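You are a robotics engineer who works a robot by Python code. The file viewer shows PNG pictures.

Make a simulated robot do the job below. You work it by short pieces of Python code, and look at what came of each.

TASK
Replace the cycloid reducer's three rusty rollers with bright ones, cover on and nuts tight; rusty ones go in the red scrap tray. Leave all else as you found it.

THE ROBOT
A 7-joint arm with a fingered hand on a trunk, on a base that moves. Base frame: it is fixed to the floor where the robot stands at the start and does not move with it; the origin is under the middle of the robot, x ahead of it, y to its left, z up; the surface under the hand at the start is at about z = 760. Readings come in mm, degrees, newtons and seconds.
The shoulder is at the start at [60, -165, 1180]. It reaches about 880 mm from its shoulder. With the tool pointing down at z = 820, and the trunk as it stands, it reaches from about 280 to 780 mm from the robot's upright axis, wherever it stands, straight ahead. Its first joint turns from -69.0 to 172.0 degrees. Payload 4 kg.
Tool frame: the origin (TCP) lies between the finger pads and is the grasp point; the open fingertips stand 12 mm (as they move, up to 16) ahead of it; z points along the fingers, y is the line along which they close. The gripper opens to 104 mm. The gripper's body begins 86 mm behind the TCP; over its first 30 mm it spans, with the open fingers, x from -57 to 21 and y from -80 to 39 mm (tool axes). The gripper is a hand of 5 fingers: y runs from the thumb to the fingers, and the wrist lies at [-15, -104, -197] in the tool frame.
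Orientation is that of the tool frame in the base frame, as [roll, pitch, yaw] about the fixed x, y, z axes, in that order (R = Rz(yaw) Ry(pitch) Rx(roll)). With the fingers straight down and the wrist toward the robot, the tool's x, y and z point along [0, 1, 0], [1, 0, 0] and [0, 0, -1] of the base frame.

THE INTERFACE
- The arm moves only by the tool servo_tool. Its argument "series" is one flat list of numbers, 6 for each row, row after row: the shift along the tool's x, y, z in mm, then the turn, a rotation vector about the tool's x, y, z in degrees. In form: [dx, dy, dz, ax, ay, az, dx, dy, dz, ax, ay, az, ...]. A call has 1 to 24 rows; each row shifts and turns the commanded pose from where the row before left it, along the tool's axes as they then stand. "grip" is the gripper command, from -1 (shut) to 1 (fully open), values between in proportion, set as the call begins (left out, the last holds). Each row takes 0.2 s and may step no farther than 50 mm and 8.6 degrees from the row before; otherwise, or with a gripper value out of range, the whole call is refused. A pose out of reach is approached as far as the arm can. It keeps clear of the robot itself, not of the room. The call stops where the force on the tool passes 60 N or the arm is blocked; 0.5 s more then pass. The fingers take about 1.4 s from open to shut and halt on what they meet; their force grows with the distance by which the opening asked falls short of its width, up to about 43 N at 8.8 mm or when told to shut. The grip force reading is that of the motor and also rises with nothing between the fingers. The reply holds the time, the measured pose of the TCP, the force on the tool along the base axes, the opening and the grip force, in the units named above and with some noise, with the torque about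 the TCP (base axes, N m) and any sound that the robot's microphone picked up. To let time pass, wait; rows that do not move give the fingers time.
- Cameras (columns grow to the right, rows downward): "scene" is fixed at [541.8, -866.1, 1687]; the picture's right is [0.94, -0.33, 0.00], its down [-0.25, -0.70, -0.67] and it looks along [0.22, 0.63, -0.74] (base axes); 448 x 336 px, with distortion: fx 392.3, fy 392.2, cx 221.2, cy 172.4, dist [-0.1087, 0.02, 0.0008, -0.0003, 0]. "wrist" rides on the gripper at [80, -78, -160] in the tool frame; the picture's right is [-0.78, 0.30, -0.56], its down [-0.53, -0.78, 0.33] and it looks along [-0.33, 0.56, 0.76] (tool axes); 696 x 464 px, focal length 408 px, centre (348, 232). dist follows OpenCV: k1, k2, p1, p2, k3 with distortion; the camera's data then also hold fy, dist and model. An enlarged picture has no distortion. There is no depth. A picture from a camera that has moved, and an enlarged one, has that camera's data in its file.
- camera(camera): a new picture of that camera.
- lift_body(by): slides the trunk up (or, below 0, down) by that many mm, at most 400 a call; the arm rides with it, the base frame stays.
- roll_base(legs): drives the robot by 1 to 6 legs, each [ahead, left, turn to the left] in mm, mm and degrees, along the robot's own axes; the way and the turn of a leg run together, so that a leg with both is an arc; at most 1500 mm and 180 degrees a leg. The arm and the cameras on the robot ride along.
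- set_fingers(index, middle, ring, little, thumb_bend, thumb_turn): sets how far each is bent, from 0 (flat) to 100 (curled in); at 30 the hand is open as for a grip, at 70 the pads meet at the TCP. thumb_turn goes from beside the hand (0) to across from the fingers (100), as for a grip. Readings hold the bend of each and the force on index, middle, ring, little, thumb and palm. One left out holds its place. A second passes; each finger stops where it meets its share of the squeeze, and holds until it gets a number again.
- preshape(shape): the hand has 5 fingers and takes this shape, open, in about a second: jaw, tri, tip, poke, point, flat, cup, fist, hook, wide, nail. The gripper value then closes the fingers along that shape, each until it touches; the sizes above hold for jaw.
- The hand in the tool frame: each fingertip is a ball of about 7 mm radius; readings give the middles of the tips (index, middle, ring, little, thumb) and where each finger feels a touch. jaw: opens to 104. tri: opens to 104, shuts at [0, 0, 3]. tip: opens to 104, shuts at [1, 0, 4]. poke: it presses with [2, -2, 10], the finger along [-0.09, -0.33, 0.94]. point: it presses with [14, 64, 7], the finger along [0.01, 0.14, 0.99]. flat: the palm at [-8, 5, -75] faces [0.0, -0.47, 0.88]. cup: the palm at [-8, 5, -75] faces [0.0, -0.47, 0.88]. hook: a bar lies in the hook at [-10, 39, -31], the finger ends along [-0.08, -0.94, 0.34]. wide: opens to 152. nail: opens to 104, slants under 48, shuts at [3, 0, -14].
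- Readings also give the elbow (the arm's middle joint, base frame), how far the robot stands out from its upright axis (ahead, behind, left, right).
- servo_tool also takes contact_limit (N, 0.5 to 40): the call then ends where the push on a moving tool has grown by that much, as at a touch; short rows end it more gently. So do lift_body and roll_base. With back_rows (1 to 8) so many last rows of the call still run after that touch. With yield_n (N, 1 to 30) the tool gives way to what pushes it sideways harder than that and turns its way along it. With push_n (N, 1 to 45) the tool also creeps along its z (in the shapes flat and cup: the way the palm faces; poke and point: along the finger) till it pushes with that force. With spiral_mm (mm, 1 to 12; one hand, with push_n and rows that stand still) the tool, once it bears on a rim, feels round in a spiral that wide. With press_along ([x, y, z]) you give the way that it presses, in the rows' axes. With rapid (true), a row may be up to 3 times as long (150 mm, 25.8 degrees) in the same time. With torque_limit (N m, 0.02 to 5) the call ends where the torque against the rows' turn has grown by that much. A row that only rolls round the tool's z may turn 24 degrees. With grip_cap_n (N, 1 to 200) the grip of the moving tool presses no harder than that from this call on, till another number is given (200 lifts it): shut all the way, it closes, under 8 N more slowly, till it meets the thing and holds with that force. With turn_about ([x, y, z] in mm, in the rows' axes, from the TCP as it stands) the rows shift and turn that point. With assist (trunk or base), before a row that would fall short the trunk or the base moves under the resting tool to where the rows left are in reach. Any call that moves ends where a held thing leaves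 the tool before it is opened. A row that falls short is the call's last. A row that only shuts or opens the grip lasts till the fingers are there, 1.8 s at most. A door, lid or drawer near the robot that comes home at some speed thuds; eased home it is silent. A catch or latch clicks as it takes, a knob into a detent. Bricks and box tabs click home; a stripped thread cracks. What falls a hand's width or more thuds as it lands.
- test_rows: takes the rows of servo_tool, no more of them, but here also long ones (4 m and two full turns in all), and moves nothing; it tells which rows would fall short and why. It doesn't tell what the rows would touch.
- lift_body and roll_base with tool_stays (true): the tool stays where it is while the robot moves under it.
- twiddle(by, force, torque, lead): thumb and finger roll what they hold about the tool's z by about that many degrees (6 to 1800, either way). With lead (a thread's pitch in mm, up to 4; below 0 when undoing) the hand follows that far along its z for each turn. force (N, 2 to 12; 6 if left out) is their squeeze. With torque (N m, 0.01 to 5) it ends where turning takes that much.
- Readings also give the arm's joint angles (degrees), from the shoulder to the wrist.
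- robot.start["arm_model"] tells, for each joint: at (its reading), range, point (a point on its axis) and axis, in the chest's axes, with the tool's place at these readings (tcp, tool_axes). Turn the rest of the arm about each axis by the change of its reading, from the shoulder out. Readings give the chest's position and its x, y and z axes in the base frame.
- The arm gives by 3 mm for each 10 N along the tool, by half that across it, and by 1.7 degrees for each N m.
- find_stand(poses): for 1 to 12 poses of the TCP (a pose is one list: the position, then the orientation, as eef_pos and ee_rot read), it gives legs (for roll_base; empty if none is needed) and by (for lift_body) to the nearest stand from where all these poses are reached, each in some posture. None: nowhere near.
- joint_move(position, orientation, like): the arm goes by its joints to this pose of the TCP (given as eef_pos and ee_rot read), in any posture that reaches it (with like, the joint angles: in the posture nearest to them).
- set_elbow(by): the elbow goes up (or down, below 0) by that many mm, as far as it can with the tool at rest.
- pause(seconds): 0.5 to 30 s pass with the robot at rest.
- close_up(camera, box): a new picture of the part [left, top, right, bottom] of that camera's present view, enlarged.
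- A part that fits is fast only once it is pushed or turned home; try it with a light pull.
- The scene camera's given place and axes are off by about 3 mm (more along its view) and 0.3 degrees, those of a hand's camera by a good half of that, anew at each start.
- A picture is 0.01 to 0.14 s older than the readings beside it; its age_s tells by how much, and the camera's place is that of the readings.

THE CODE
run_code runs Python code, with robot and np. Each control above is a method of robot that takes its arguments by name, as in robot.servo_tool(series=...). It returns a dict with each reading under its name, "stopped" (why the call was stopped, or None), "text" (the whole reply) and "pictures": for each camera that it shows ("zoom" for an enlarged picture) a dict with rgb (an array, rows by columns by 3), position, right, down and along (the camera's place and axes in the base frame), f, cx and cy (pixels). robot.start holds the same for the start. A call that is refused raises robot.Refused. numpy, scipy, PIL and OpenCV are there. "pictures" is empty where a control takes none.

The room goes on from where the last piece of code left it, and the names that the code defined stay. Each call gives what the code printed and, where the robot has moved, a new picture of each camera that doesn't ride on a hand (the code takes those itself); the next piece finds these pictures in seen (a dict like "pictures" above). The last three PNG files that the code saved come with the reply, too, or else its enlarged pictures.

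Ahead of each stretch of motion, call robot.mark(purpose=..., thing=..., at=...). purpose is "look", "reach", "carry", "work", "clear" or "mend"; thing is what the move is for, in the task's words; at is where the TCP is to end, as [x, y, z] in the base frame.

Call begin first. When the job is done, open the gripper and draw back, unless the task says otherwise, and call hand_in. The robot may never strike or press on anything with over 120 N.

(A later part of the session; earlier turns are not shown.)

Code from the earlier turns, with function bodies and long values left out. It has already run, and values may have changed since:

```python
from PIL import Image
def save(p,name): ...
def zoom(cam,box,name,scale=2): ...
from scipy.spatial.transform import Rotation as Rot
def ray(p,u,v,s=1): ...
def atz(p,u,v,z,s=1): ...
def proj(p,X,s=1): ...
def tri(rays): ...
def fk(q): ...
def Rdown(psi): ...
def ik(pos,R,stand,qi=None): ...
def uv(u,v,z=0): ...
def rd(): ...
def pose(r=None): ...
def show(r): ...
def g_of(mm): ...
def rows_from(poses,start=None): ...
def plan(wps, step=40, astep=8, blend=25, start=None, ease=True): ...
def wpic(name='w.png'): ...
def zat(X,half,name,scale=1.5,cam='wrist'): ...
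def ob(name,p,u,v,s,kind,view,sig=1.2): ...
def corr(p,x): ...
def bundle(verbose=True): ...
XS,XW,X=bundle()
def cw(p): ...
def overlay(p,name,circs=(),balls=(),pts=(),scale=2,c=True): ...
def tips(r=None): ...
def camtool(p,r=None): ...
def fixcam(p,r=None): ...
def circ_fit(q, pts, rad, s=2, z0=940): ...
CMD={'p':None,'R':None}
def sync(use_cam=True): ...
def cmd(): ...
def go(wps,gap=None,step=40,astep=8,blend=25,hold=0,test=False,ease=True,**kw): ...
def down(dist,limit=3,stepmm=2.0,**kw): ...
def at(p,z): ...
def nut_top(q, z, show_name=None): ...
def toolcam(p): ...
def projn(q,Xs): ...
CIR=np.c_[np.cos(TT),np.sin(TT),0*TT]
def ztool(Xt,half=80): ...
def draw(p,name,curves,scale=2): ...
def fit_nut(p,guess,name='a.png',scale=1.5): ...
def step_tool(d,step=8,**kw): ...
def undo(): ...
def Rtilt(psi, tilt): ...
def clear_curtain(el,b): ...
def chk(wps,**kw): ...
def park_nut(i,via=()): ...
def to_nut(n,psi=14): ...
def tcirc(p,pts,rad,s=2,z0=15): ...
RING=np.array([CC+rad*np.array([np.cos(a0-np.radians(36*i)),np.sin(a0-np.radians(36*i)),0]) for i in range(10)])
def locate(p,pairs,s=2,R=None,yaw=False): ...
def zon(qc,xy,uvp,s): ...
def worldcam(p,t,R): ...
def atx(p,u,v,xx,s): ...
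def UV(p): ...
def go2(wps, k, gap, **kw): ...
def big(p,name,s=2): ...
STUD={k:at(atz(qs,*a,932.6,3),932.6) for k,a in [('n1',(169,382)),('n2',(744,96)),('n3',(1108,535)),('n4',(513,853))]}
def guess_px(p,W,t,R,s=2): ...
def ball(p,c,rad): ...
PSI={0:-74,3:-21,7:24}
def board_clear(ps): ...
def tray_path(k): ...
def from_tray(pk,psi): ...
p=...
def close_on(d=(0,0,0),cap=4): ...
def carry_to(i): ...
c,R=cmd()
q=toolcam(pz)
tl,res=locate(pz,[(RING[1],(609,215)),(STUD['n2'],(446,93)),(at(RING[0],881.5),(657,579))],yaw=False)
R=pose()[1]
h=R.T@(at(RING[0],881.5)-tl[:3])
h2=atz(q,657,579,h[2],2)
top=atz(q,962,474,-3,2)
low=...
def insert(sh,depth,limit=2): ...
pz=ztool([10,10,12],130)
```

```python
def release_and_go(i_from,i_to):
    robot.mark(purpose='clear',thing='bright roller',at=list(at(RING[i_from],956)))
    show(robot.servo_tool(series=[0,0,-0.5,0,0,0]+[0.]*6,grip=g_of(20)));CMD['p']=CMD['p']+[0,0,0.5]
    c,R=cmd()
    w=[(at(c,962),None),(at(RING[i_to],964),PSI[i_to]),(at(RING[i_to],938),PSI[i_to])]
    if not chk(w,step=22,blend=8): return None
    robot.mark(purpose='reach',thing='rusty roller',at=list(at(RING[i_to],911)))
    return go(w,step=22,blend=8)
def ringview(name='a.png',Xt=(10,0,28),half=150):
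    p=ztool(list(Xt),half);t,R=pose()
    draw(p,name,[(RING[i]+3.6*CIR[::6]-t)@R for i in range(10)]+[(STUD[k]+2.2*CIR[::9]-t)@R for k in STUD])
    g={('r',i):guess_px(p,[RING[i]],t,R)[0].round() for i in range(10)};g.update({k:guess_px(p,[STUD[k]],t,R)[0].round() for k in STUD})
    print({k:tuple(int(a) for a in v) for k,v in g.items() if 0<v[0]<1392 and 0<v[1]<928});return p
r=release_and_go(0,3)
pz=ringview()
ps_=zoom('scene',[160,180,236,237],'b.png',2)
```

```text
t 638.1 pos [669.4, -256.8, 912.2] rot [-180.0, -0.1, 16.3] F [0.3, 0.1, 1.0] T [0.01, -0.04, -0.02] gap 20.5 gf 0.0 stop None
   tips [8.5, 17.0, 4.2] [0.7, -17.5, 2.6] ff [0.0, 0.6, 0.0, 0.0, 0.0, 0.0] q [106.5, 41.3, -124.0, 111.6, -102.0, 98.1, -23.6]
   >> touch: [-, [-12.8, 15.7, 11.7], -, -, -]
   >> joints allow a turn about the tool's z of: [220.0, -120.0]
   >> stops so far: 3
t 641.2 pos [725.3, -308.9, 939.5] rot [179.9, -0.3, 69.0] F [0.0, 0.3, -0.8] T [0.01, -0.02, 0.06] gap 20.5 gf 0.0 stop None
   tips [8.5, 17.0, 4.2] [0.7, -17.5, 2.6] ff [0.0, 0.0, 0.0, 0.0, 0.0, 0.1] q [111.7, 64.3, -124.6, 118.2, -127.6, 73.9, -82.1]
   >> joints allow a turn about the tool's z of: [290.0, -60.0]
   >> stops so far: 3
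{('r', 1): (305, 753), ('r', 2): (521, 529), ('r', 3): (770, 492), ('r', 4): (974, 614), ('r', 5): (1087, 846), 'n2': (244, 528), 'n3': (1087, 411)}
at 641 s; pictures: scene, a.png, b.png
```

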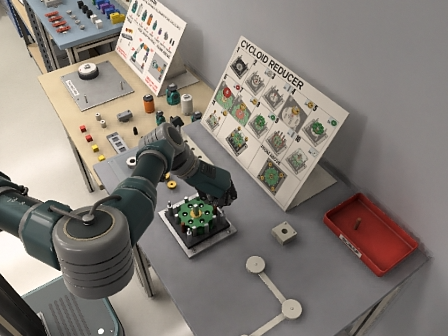

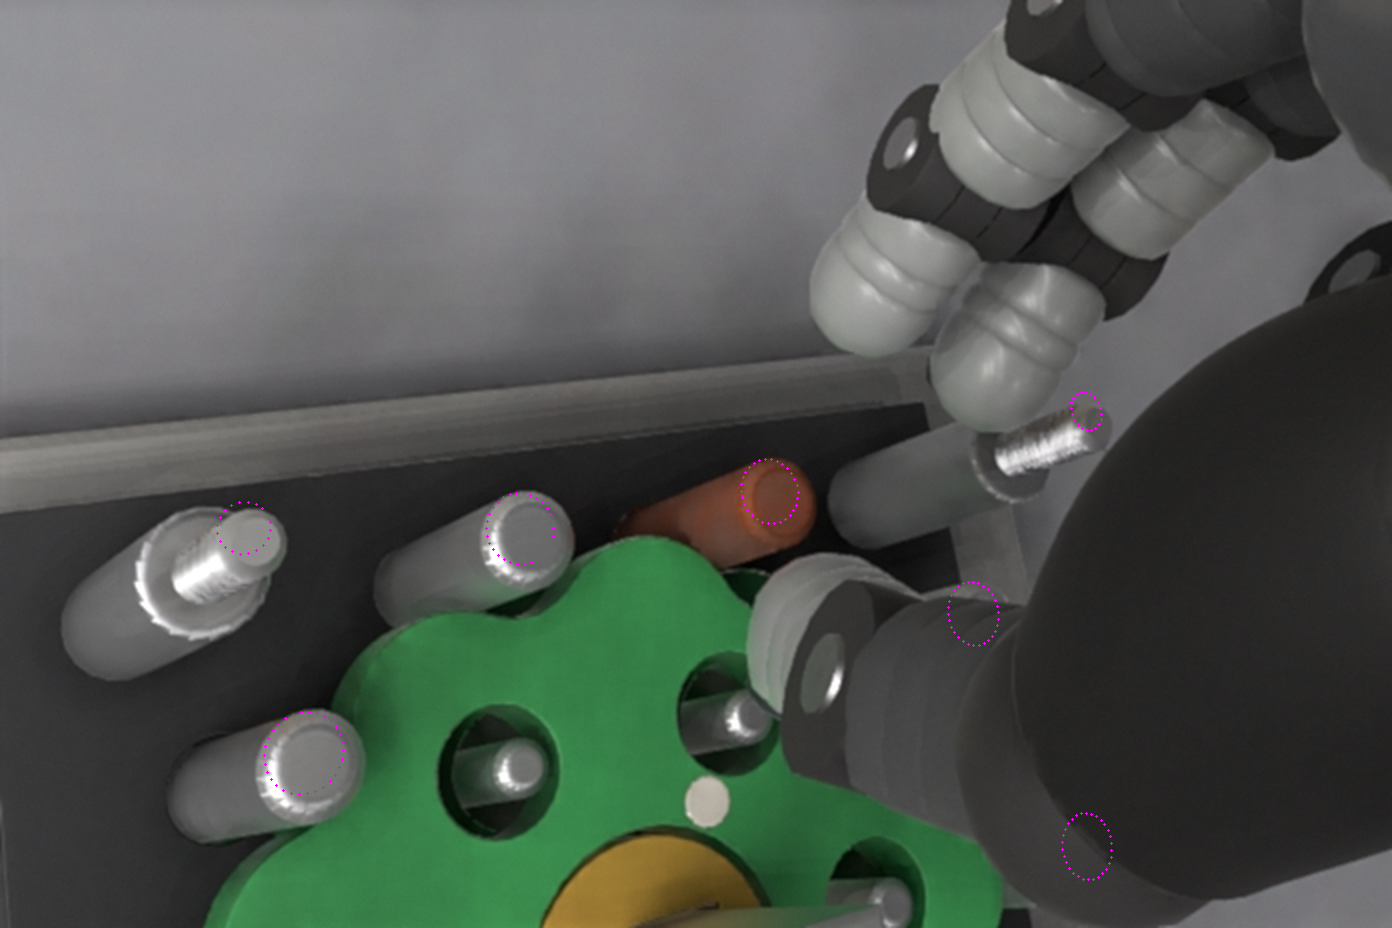

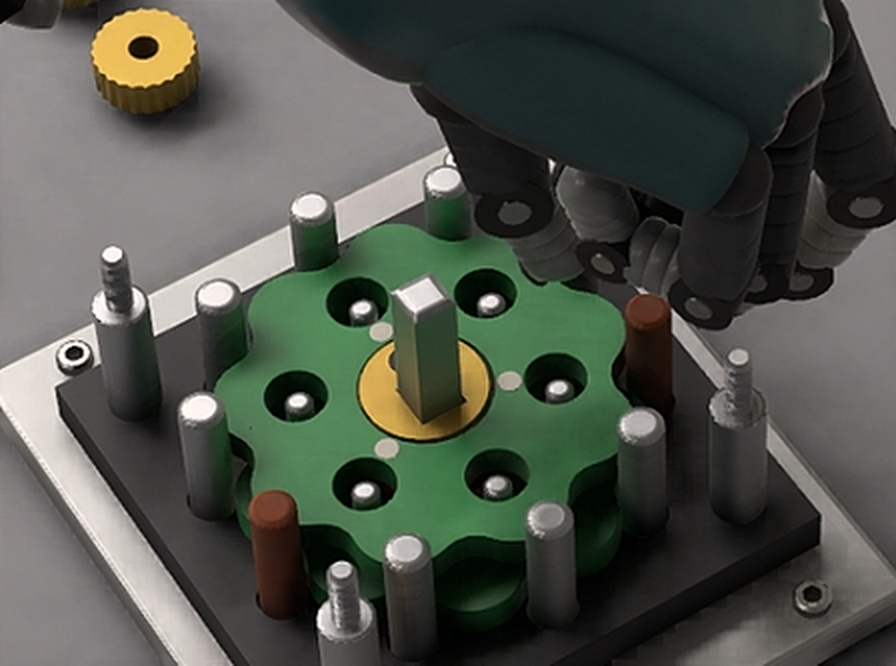

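```python
tl,res=locate(pz,[(RING[1],(316,757)),(RING[2],(532,532)),(RING[3],(782,495)),(STUD['n2'],(253,537)),(STUD['n3'],(1092,424))],yaw=True);print(tl,res)
R=pose()[1];xr=R.T@(RING[3]-tl[:3]);xr=atz(toolcam(pz),782,495,xr[2],2);print(xr)
RT=np.array([-0.1,1.7,-3.0])
r=step_tool(xr-RT,step=8,contact_limit=2.5)
pz=ztool([10,10,12],130);draw(pz,'a.png',[RT+3.6*CIR[::6]])
```

```text
[ 725.9 -307.7  939.7    0.3] [-0.6  0.6 -0.9  1.5 -1.8  1.8  1.9 -1.6  1.1 -2.1  0.1]
[-0.1  0.8 25.4]
t 643.3 pos [725.4, -307.3, 912.1] rot [-180.0, -0.3, 68.9] F [0.4, 0.2, 0.7] T [0.04, 0.02, -0.01] gap 20.5 gf 0.1 stop stopped in row 5: the force on the tool changed by as much as was asked; the commanded pose now lies on the row's line, as far along as the tool got
   tips [8.5, 17.0, 4.2] [0.7, -17.5, 2.6] ff [0.0, 0.0, 0.0, 0.0, 1.4, 0.1] q [108.1, 63.6, -125.3, 117.4, -131.0, 71.9, -79.3]
   >> touch: [-, -, -, -, [3.2, -20.8, 12.1]]
   >> joints allow a turn about the tool's z of: [290.0, -60.0]
   >> stops so far: 3
   >> stopped in row 5: the force on the tool changed by as much as was asked; the commanded pose now lies on the row's line, as far along as the tool got
at 643 s; pictures: scene, a.png
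```

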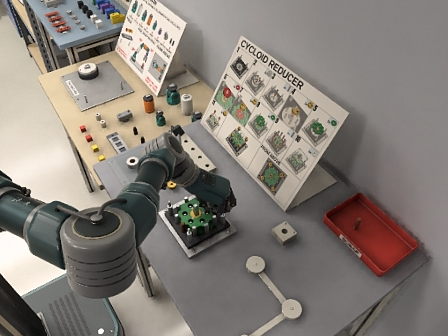

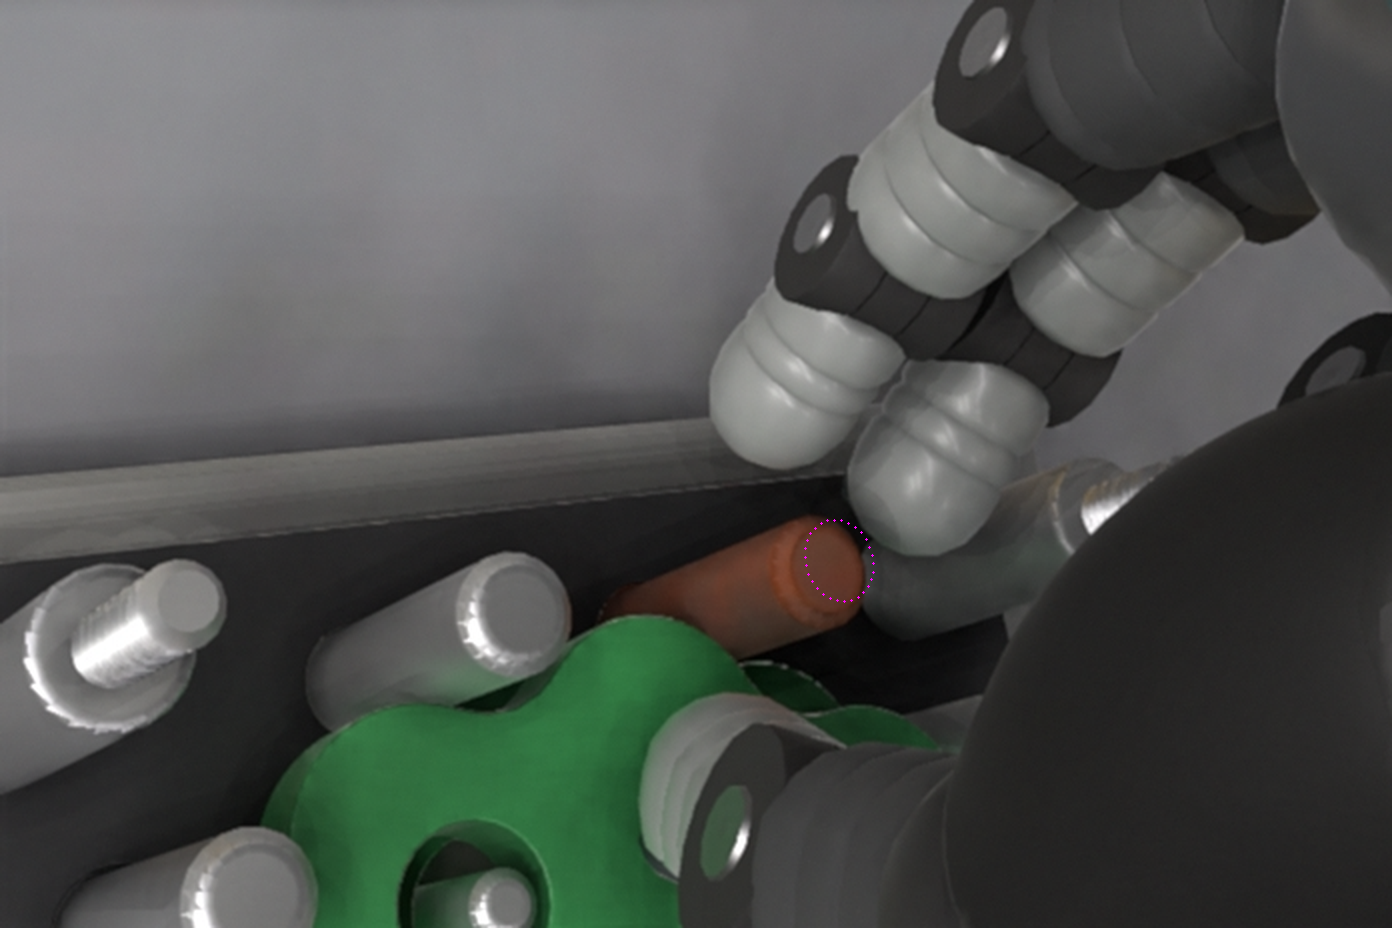

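```python
def close_on(d=(0,0,0),cap=4):
    r=robot.servo_tool(series=[float(a) for a in d]+[0,0,0]+[0.]*18,grip=-1,grip_cap_n=cap);show(r);CMD['p']=CMD['p']+CMD['R']@np.array(d,float)
    f=r['finger forces'];return min(f[0],f[1],f[4])>0.9
def tray_path(tp):
    c=cmd()[0];Rt=Rtilt(-12,24)
    psi_now=np.degrees(np.arctan2(cmd()[1][1,1],cmd()[1][0,1]))
    return [(at(c,992),None),(uv(730,-595,1000),Rtilt((psi_now-12)/2,10)),(tp+uv(-25,8,55),Rt),(tp,Rt)]
print('first roller in tray at',UV(atz(corr(p,XS),338,283,864,2)),UV(atz(corr(p,XS),366,220,905,2)))
if close_on([0.3,0,-0.8]):
    robot.mark(purpose='carry',thing='rusty roller',at=list(uv(905,-662,908)))
    c,R=cmd()
    r=go([(at(c,c[2]+44),None)],step=5,contact_limit=5)
    pzh3=ztool([5,5,25],110);big(pzh3,'a.png')
```

```text
first roller in tray at [ 909. -696.  864.] [ 909. -695.  905.]
t 645.0 pos [724.4, -308.6, 913.6] rot [-180.0, -0.3, 68.9] F [0.2, 0.3, -0.5] T [-0.04, -0.05, -0.01] gap 1.2 gf 3.5 stop None
   tips [9.0, 9.5, 3.9] [-0.3, -8.0, 2.9] ff [2.9, 1.7, 0.0, 0.1, 2.8, 0.1] q [108.1, 63.6, -125.2, 117.5, -131.0, 72.1, -79.3]
   >> mean force: [0.06, -0.16, -0.29]
   >> touch: [[4.3, 6.0, 3.9], [-4.2, 3.0, 3.3], -, -, [1.4, -1.4, 3.1]]
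   >> joints allow a turn about the tool's z of: [290.0, -60.0]
   >> stops so far: 3
t 647.6 pos [725.2, -305.8, 956.2] rot [-180.0, -0.3, 68.9] F [0.6, 0.6, -0.4] T [-0.01, -0.01, 0.0] gap 1.2 gf 3.5 stop None
   tips [9.2, 9.0, 3.8] [-1.4, -9.1, 2.6] ff [3.2, 1.9, 0.1, 0.0, 3.2, 0.1] q [112.8, 65.0, -122.2, 118.7, -125.5, 76.1, -84.0]
   >> touch: [[5.0, 6.5, 4.3], [-3.4, 2.5, 4.1], -, -, [0.9, -2.6, 3.2]]
   >> joints allow a turn about the tool's z of: [290.0, -60.0]
   >> stops so far: 3
at 648 s; pictures: scene, a.png
```

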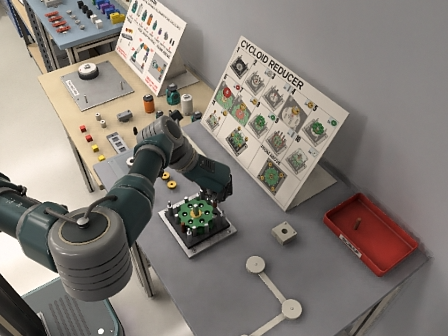

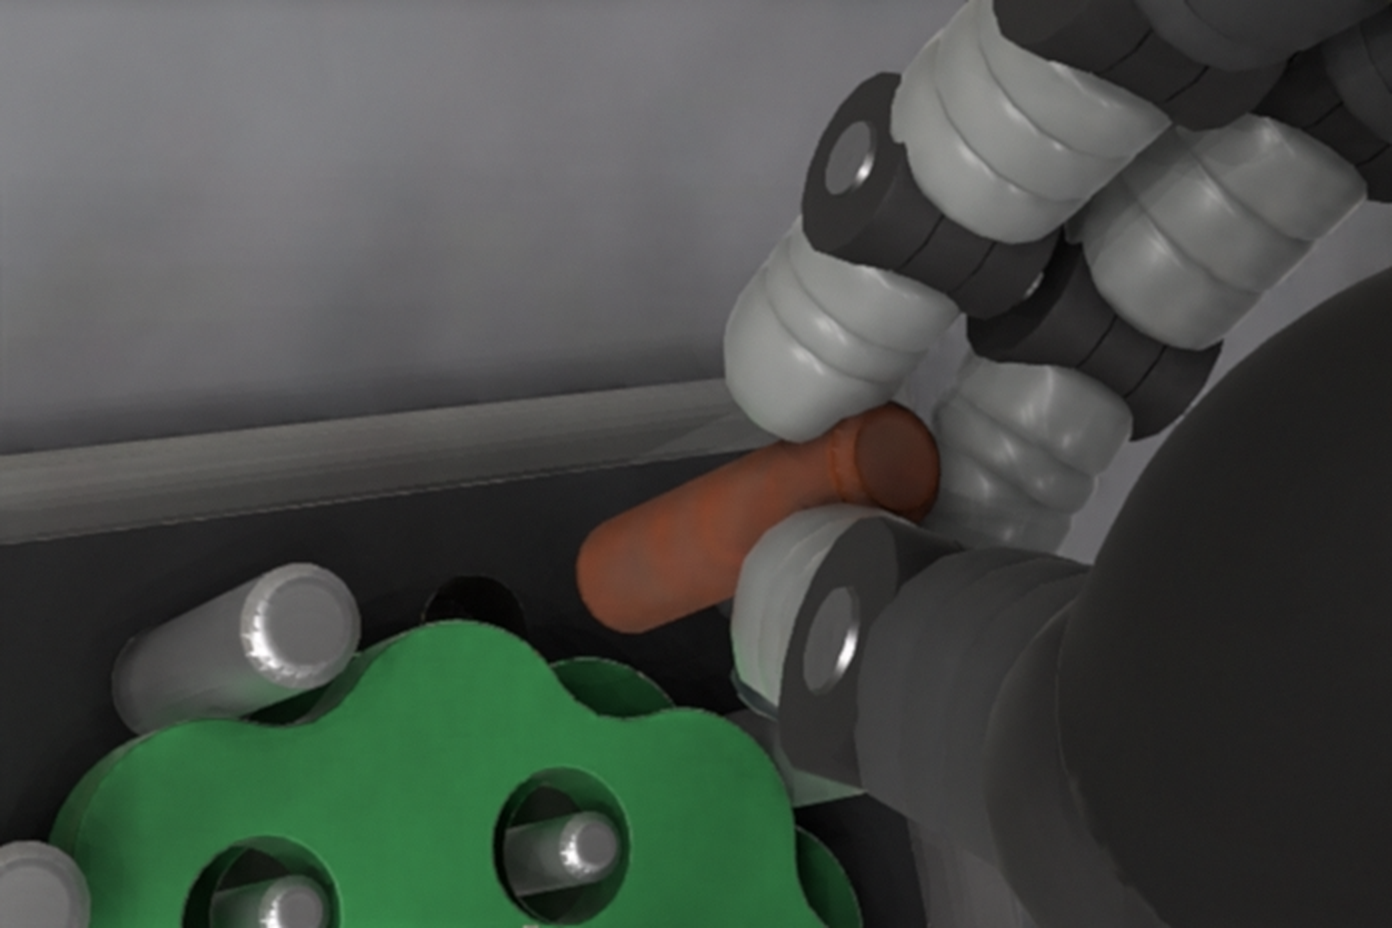

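```python
def scrap(tp):
    w=tray_path(tp);bc=board_clear(plan(w,36,8,20,start=cmd()));print(bc)
    if not(chk(w,step=36,blend=20) and bc[0]>20): return False
    robot.mark(purpose='carry',thing='rusty roller',at=list(tp))
    r=go(w,step=36,blend=20)
    if r['stopped'] or r['finger forces'][4]<0.8: return False
    robot.mark(purpose='clear',thing='rusty roller',at=list(cmd()[0]+uv(-20,6,55)))
    show(robot.servo_tool(series=[0.]*18,grip=g_of(24)));return True
def to_peg(PK,psi):
    w=from_tray(PK,psi);bc=board_clear(plan(w,40,8,20,start=cmd()));print(bc)
    if not(chk(w,step=40,blend=20) and bc[0]>20): return None
    robot.mark(purpose='reach',thing='bright roller',at=list(at(PK,906)))
    r=go(w,step=40,blend=20)
    pz=ztool([5,5,30],130);t,R=pose()
    HN=('h1','h2','h4','h5','h7','h8','h10')
    draw(pz,'a.png',[(PK+3.6*CIR[::6]-t)@R]+[(X[h]+5.7*CIR[::6]-t)@R for h in HN])
    print({h:guess_px(pz,[X[h]],t,R)[0].round().tolist() for h in HN})
    return pz
if scrap(uv(895,-660,907)):
    PK=X['p1'];pz=to_peg(PK,-15)
    p=zoom('scene',[315,185,425,285],'b.png',2)
```

```text
(37, ((80, -78, -160), 808, -528, 1021))
t 651.3 pos [1028.1, -421.5, 908.2] rot [155.9, 0.2, 78.0] F [-0.4, -0.2, -0.7] T [-0.02, 0.0, 0.01] gap 0.0 gf 2.8 stop None
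   tips [9.2, 9.0, 3.8] [-0.2, -8.7, 3.5] ff [3.0, 1.8, 0.0, 0.0, 2.9, 0.0] q [88.7, 43.2, -120.1, 46.6, -138.5, 24.0, -98.7]
   >> touch: [[4.0, 5.7, 3.7], [-3.6, 2.6, 4.7], -, -, [1.0, -2.2, 3.2]]
   >> joints allow a turn about the tool's z of: [50.0, -10.0]
   >> stops so far: 3
t 653.1 pos [1028.1, -421.5, 908.4] rot [156.0, 0.2, 77.9] F [0.1, 0.3, -0.2] T [-0.01, 0.03, -0.03] gap 23.2 gf 0.0 stop None
   tips [9.5, 18.2, 4.2] [-0.4, -20.4, 3.0] ff [0.0, 0.1, 0.1, 0.1, 0.1, 0.1] q [88.7, 43.2, -120.1, 46.6, -138.4, 24.0, -98.8]
   >> mean force: [-0.01, -0.05, -0.04]
   >> joints allow a turn about the tool's z of: [50.0, -10.0]
   >> stops so far: 3
(51, ((24, -68, -90), 810, -593, 980))
t 658.2 pos [720.3, 18.8, 932.2] rot [179.8, 0.1, 75.3] F [0.8, 0.1, -0.1] T [0.01, -0.01, -0.01] gap 23.2 gf 0.2 stop None
   tips [9.5, 18.2, 4.2] [-0.4, -20.4, 3.0] ff [0.0, 0.0, 0.0, 0.0, 0.0, 0.1] q [101.0, 11.9, -113.0, 90.2, -115.2, 81.5, -67.5]
   >> joints allow a turn about the tool's z of: [100.0, -80.0]
   >> stops so far: 3
{'h1': [618.0, 1002.0], 'h2': [938.0, 950.0], 'h4': [1431.0, 872.0], 'h5': [1624.0, 841.0], 'h7': [896.0, 546.0], 'h8': [1153.0, 538.0], 'h10': [1560.0, 525.0]}
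at 658 s; pictures: scene, a.png, b.png
```

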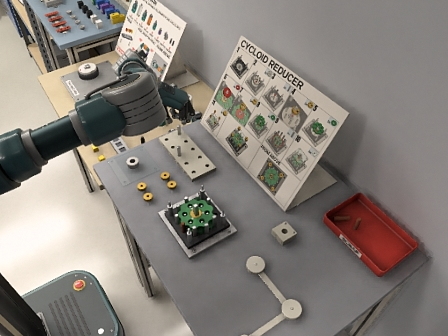

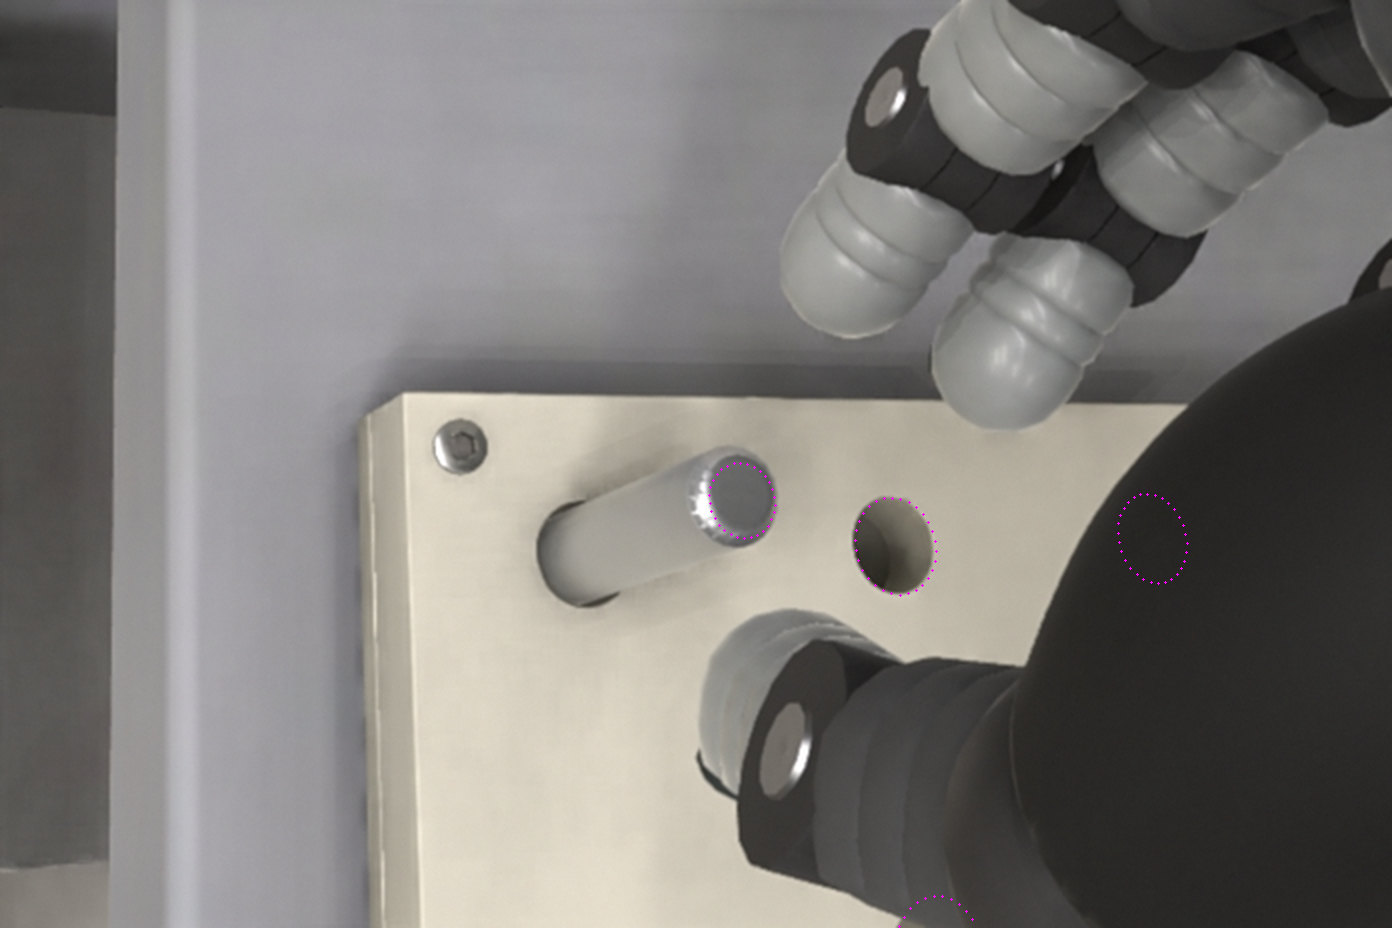

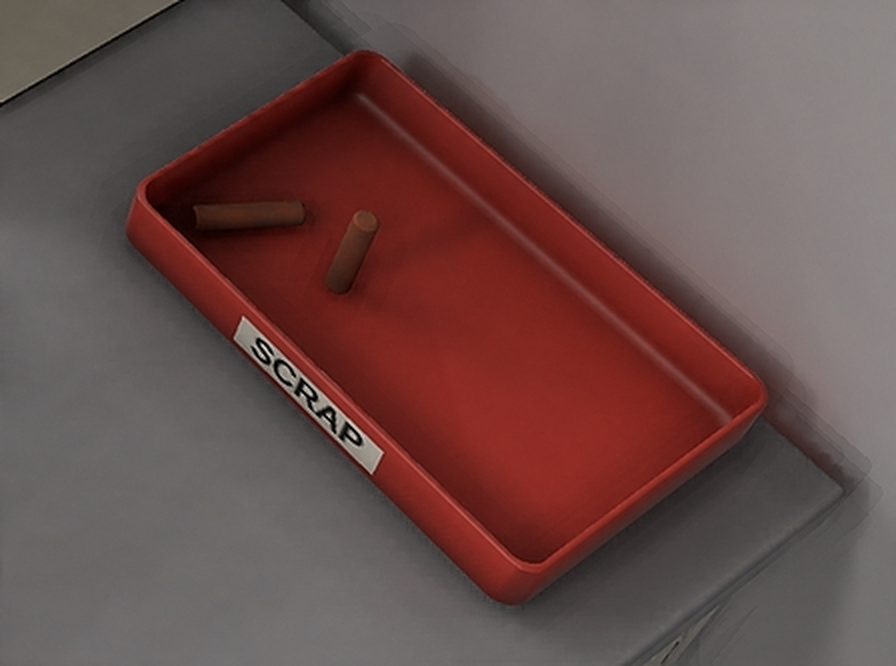

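```python
tl,res=locate(pz,[(X['p1'],(739,493)),(X['h7'],(893,545)),(X['pc1'],(403,393))],yaw=False);print(tl,res)
R=pose()[1];xr=R.T@(PK-tl[:3]);xr=atz(toolcam(pz),739,493,xr[2],2);print('top in tool',xr,'hole',atz(toolcam(pz),586,553,xr[2]+32.5,2))
RT=np.array([0.0,1.7,-2.8])
r=step_tool(xr-RT,step=10)
pz=ztool([10,10,12],130);draw(pz,'a.png',[RT+3.6*CIR[::6],RT+[0,0,32.6]+5.7*CIR[::6]])
```

```text
[720.6  17.2 930.2   0. ] [-0.6  1.6  0.4 -0.9  0.3 -0.9  0.1]
top in tool [ 3.1  1.  21.7] hole [ 3.4  0.5 54.2]
t 659.3 pos [721.6, 23.8, 907.4] rot [179.8, 0.2, 75.2] F [-0.5, -0.5, 0.9] T [-0.01, 0.02, 0.0] gap 23.2 gf 0.0 stop None
   tips [9.5, 18.2, 4.2] [-0.4, -20.4, 3.0] ff [0.0, 0.0, 0.0, 0.1, 0.1, 0.0] q [98.5, 10.8, -114.3, 88.5, -117.2, 80.0, -66.4]
   >> joints allow a turn about the tool's z of: [90.0, -70.0]
   >> stops so far: 3
at 659 s; pictures: scene, a.png
```

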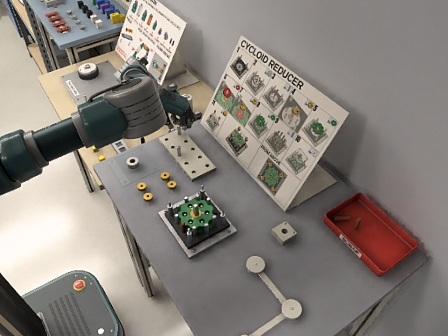

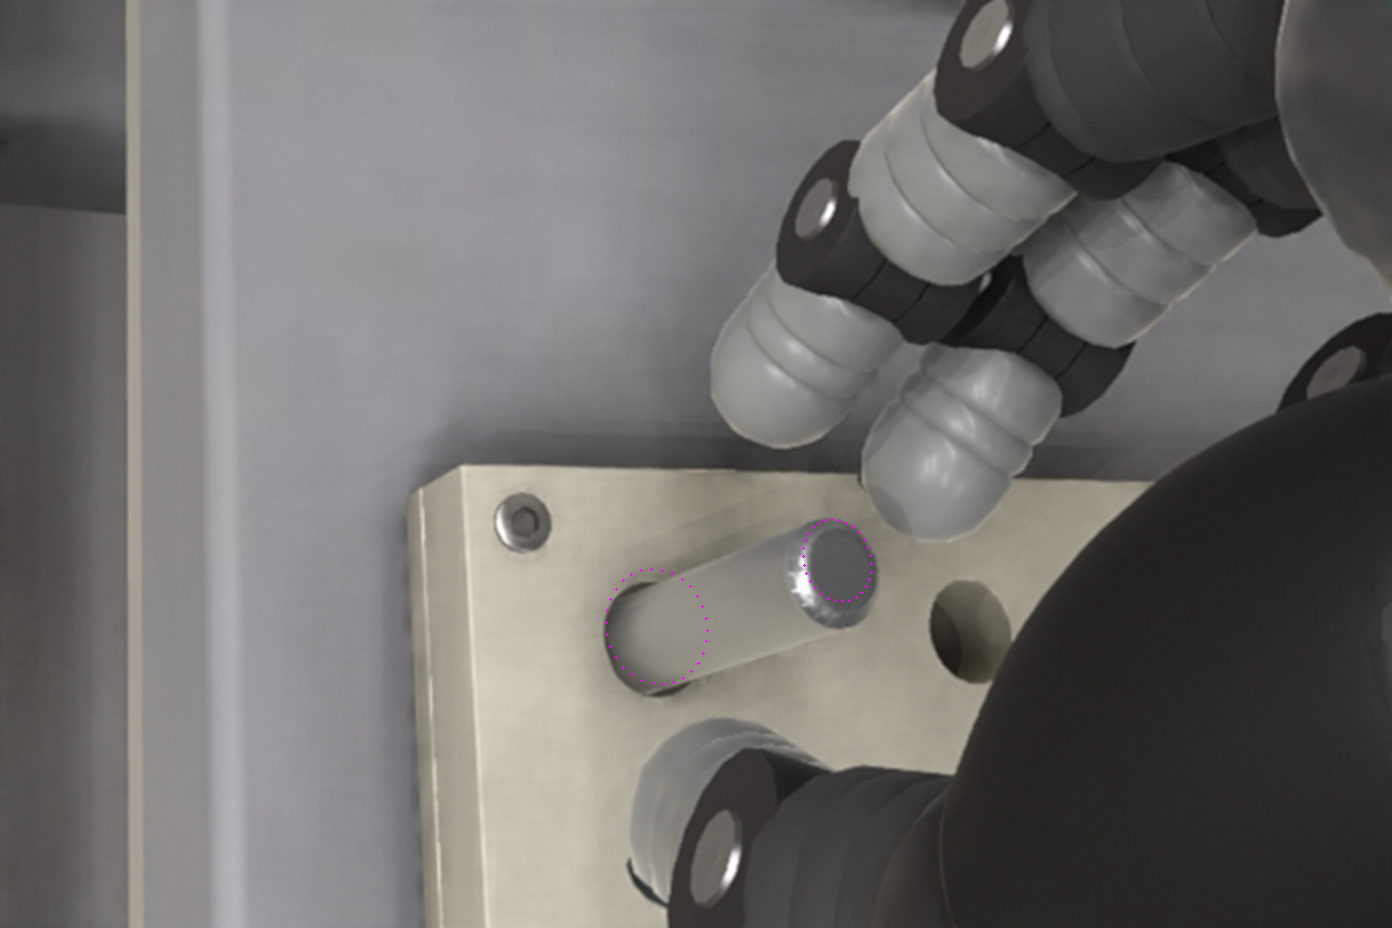

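```python
if close_on([0,0,0.2]):
    print(rd()['fingertips'])
    r=carry_to(3);print(rd()['fingertips'])
    pz=ztool([5,5,25],110);big(pz,'a.png')
```

```text
t 661.2 pos [721.5, 22.2, 906.6] rot [179.8, 0.1, 75.3] F [0.3, 0.5, -0.3] T [0.01, 0.06, -0.04] gap 0.0 gf 2.9 stop None
   tips [9.1, 3.5, 4.3] [1.1, -7.1, 3.1] ff [2.4, 4.7, 0.0, 0.0, 4.0, 0.0] q [98.4, 10.8, -114.4, 88.6, -117.2, 80.0, -66.2]
   >> mean force: [-0.06, -0.16, 0.06]
   >> touch: [[3.8, 4.4, 3.4], [-5.2, 6.3, 4.5], -, -, [0.3, -1.5, 3.0]]
   >> joints allow a turn about the tool's z of: [90.0, -70.0]
   >> stops so far: 3
[[9.1, 3.5, 4.3], [-8.8, 9.3, 4.1], [-25.1, -5.8, -62.4], [-36.0, -6.9, -67.4], [1.1, -7.1, 3.1]]
t 662.5 pos [721.0, 21.3, 925.0] rot [179.8, 0.1, 75.3] F [0.1, 0.3, -0.3] T [0.01, 0.01, -0.02] gap 0.0 gf 2.8 stop None
   tips [9.1, 3.5, 4.3] [1.1, -7.1, 3.1] ff [3.5, 5.1, 0.0, 0.0, 3.0, 0.1] q [100.1, 11.3, -113.3, 89.4, -115.8, 81.1, -67.2]
   >> touch: [[3.8, 4.4, 4.0], [-4.8, 6.3, 4.2], -, -, [0.9, -0.6, 4.5]]
   >> joints allow a turn about the tool's z of: [100.0, -80.0]
   >> stops so far: 3
(80, ((24, 65, -55), 775, -163, 995))
t 665.9 pos [723.3, -309.5, 960.4] rot [-180.0, 0.2, 69.0] F [0.2, 0.2, -0.5] T [0.0, 0.0, -0.01] gap 0.0 gf 4.2 stop None
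   tips [9.1, 3.5, 4.3] [-0.2, -7.9, 2.9] ff [3.8, 4.6, 0.1, 0.0, 3.4, 0.0] q [115.0, 64.7, -124.0, 118.8, -124.5, 76.1, -84.3]
   >> touch: [[5.2, 2.7, 3.9], [-4.0, 5.8, 4.0], -, -, [0.3, -0.8, 3.6]]
   >> joints allow a turn about the tool's z of: [290.0, -60.0]
   >> stops so far: 3
[[9.1, 3.5, 4.3], [-8.6, 9.2, 5.5], [-25.1, -6.1, -61.0], [-37.5, -7.5, -66.8], [-0.2, -7.9, 2.9]]
at 666 s; pictures: scene, a.png
```

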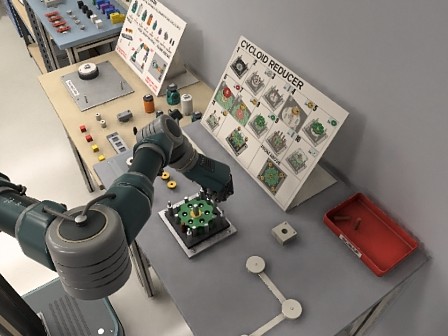

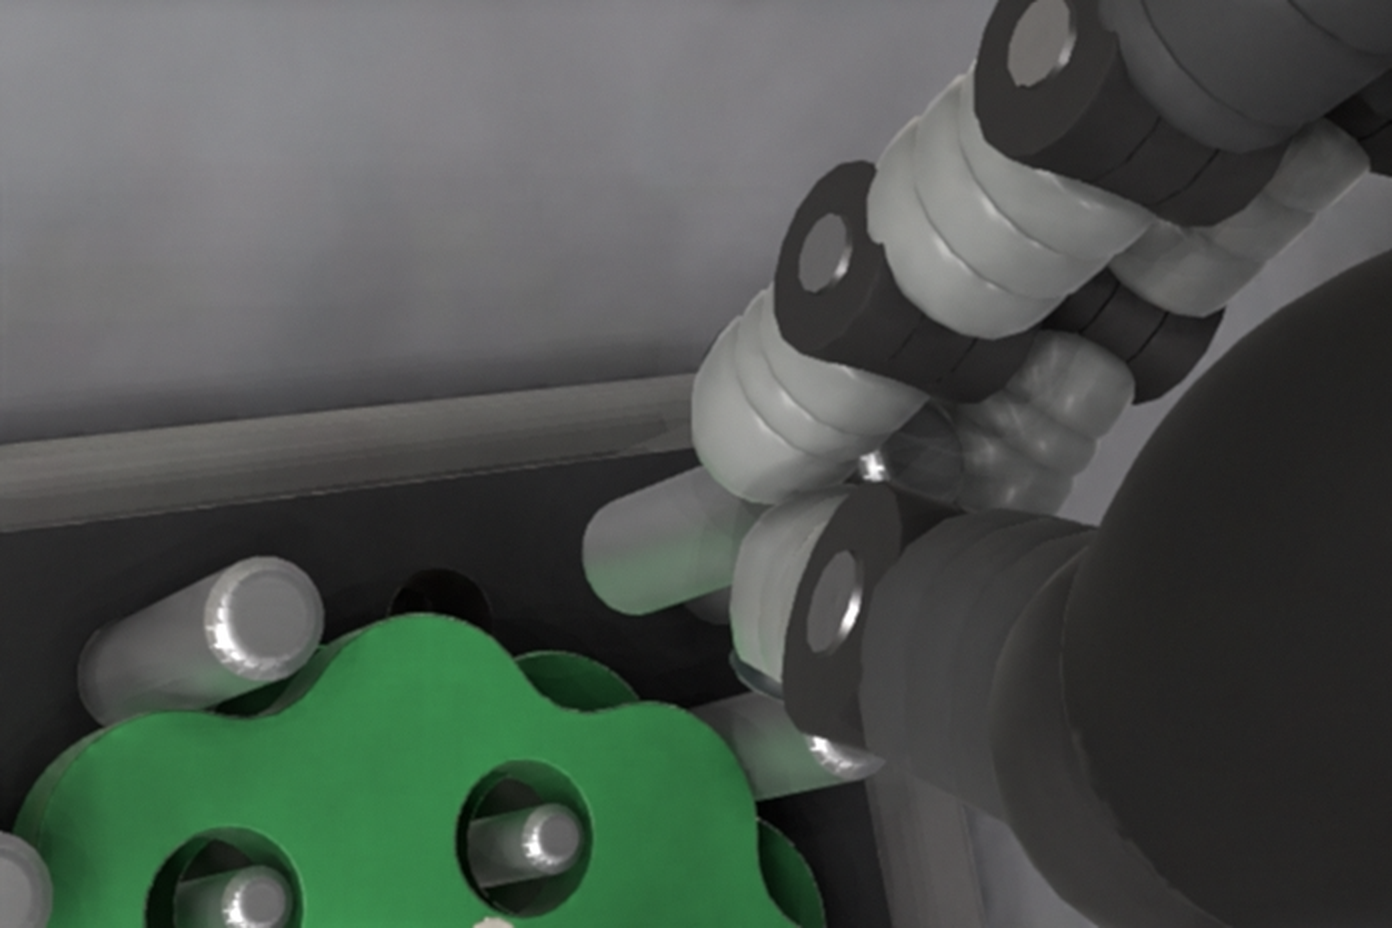

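```python
pz_b=pz;q=toolcam(pz)
top=atz(q,918,450,-3,2);low=atz(q,632,558,38.5,2);print('top',top,'low',low)
print('rusty top',atz(toolcam(pzh3),894,458,-1.5,2),'low',atz(toolcam(pzh3),626,576,40,2))
pz=ringview('a.png',(25,-15,45),150)
```

```text
top [ 0.1  2.6 -3. ] low [ 1.7  0.7 38.5]
rusty top [ 1.   1.7 -1.5] low [ 1.  -0.4 40. ]
{('r', 1): (469, 662), ('r', 2): (675, 455), ('r', 3): (912, 420), ('r', 4): (1104, 534), ('r', 5): (1208, 751), 'n2': (411, 457), 'n3': (1209, 347)}
at 666 s; pictures: a.png
```

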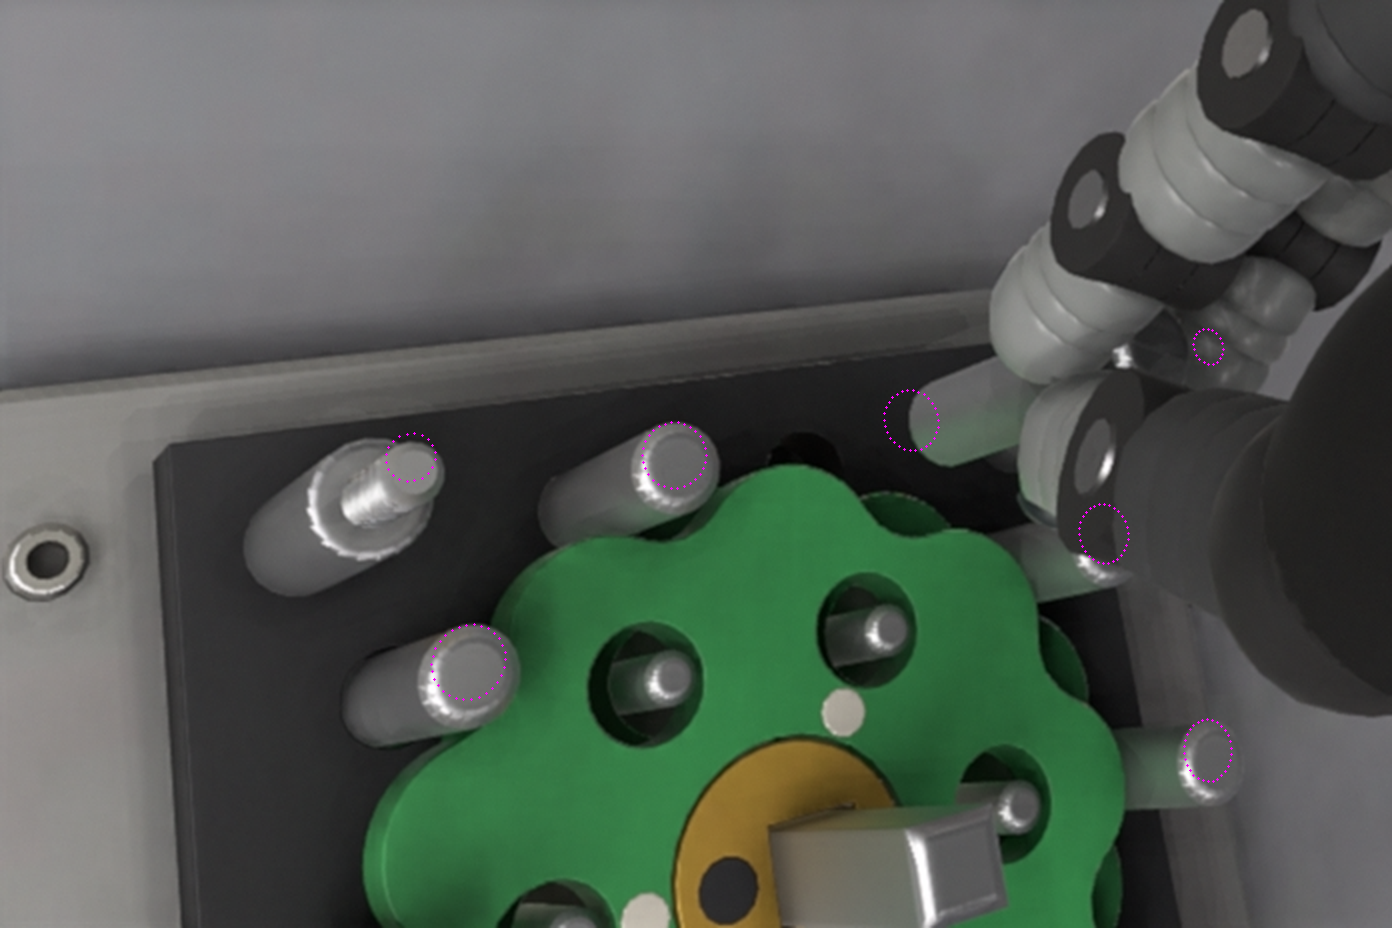

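```python
tl,res=locate(pz,[(RING[1],(473,671)),(RING[2],(681,462)),(RING[5],(1215,759)),(STUD['n2'],(416,467)),(X['s2'],(48,560))],yaw=True);print(tl,res)
R=Rot.from_euler('z',tl[3],degrees=True).as_matrix()@pose()[1];h=R.T@(at(RING[3],881.5)-tl[:3]);h2=atz(toolcam(pz_b),440,626,h[2],2);print('hole',h,h2,'low',low)
sh=(h+h2)/2-low;print(sh)
c,R=cmd()
r=go([(c+R@np.array([sh[0],sh[1]+0.3,10]),None),(c+R@np.array([sh[0],sh[1]+0.2,sh[2]-5]),None)],step=5,blend=2,contact_limit=2)
pz=ztool([14,-5,25],120);big(pz,'a.png')
```

```text
[ 724.3 -309.4  958.9   -0.2] [ 0.3  0.9 -0.6  0.7  0.6 -0.6 -0.6  0.4  0.5 -1.7 -0.1]
hole [ 2.6  1.1 77.4] [ 2.3  0.5 77.4] low [ 1.7  0.7 38.5]
[ 0.8  0.1 38.9]
t 668.2 pos [727.0, -307.5, 926.0] rot [180.0, 0.2, 69.0] F [0.8, 0.1, -0.3] T [-0.02, -0.01, -0.02] gap 0.0 gf 3.0 stop None
   tips [9.4, 2.5, 3.6] [0.5, -3.4, 2.6] ff [2.5, 2.3, 0.0, 0.1, 0.6, 0.0] q [108.7, 63.9, -122.8, 117.6, -128.9, 74.2, -81.7]
   >> touch: [[5.9, 4.7, 4.8], [-3.0, 8.6, 2.6], -, -, [-1.0, 1.7, 4.2]]
   >> joints allow a turn about the tool's z of: [290.0, -60.0]
   >> stops so far: 3
at 668 s; pictures: scene, a.png
```

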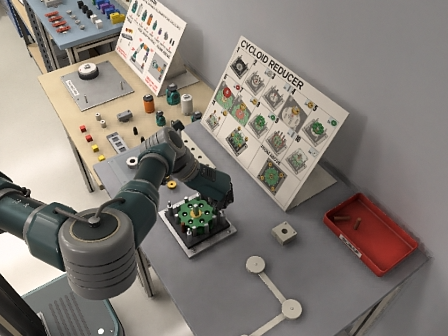

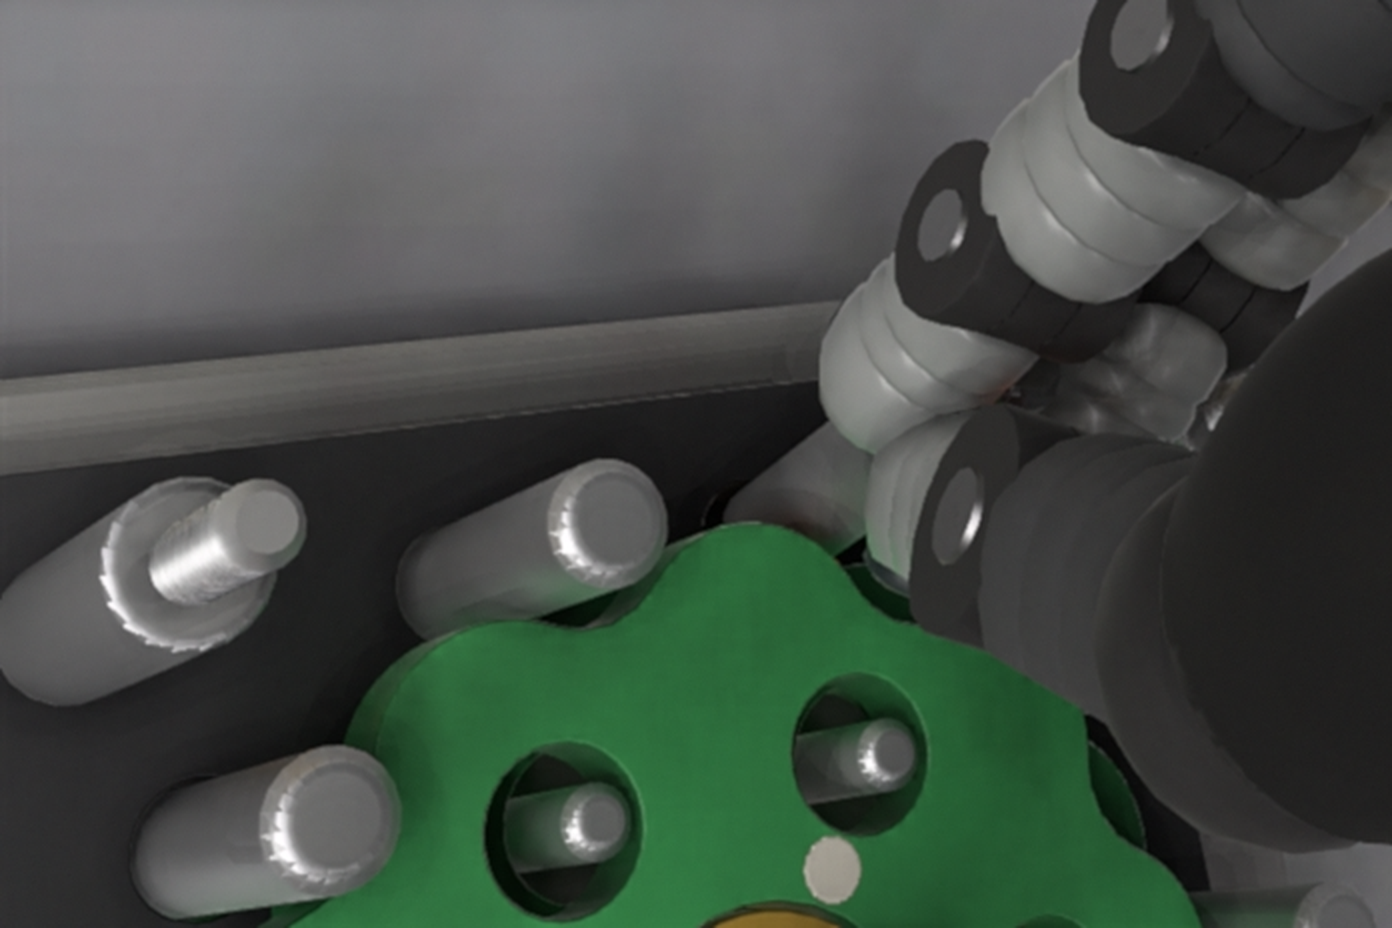

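```python
pz_c=pz
p1_=ztool([0,3,25],55);Image.fromarray(p1_['rgb']).resize((1392,928),Image.LANCZOS).point(lambda v:255*(v/255)**0.55).save('a.png')
p2_=robot.close_up(camera='scene',box=[185,188,240,229])['pictures']['zoom'];Image.fromarray(p2_['rgb']).resize((1344,1002),Image.LANCZOS).point(lambda v:255*(v/255)**0.6).save('b.png');print(p2_['rgb'].shape)
tl,res=locate(pz,[(RING[1],(336,815)),(RING[2],(615,519)),(STUD['n2'],(268,519))],yaw=False);print(tl,res)
R=pose()[1];h=R.T@(at(RING[3],881.5)-tl[:3]);print('hole',h,guess_px(pz,[at(RING[3],881.5)],tl[:3],R),guess_px(p1_,[at(RING[3],881.5)],tl[:3],R))
print('low',atz(toolcam(pz),770,537,38.5,2))
```

```text
(333, 448, 3)
[ 726.8 -306.8  925.9    0. ] [ 0.7  0.5 -0.7  0.2 -0.1 -0.6  0. ]
hole [-0.7 -0.3 44.4] [[752.6 533.7]] [[464.6 621.8]]
low [-0.2 -2.1 38.5]
at 668 s; pictures: a.png, b.png
```

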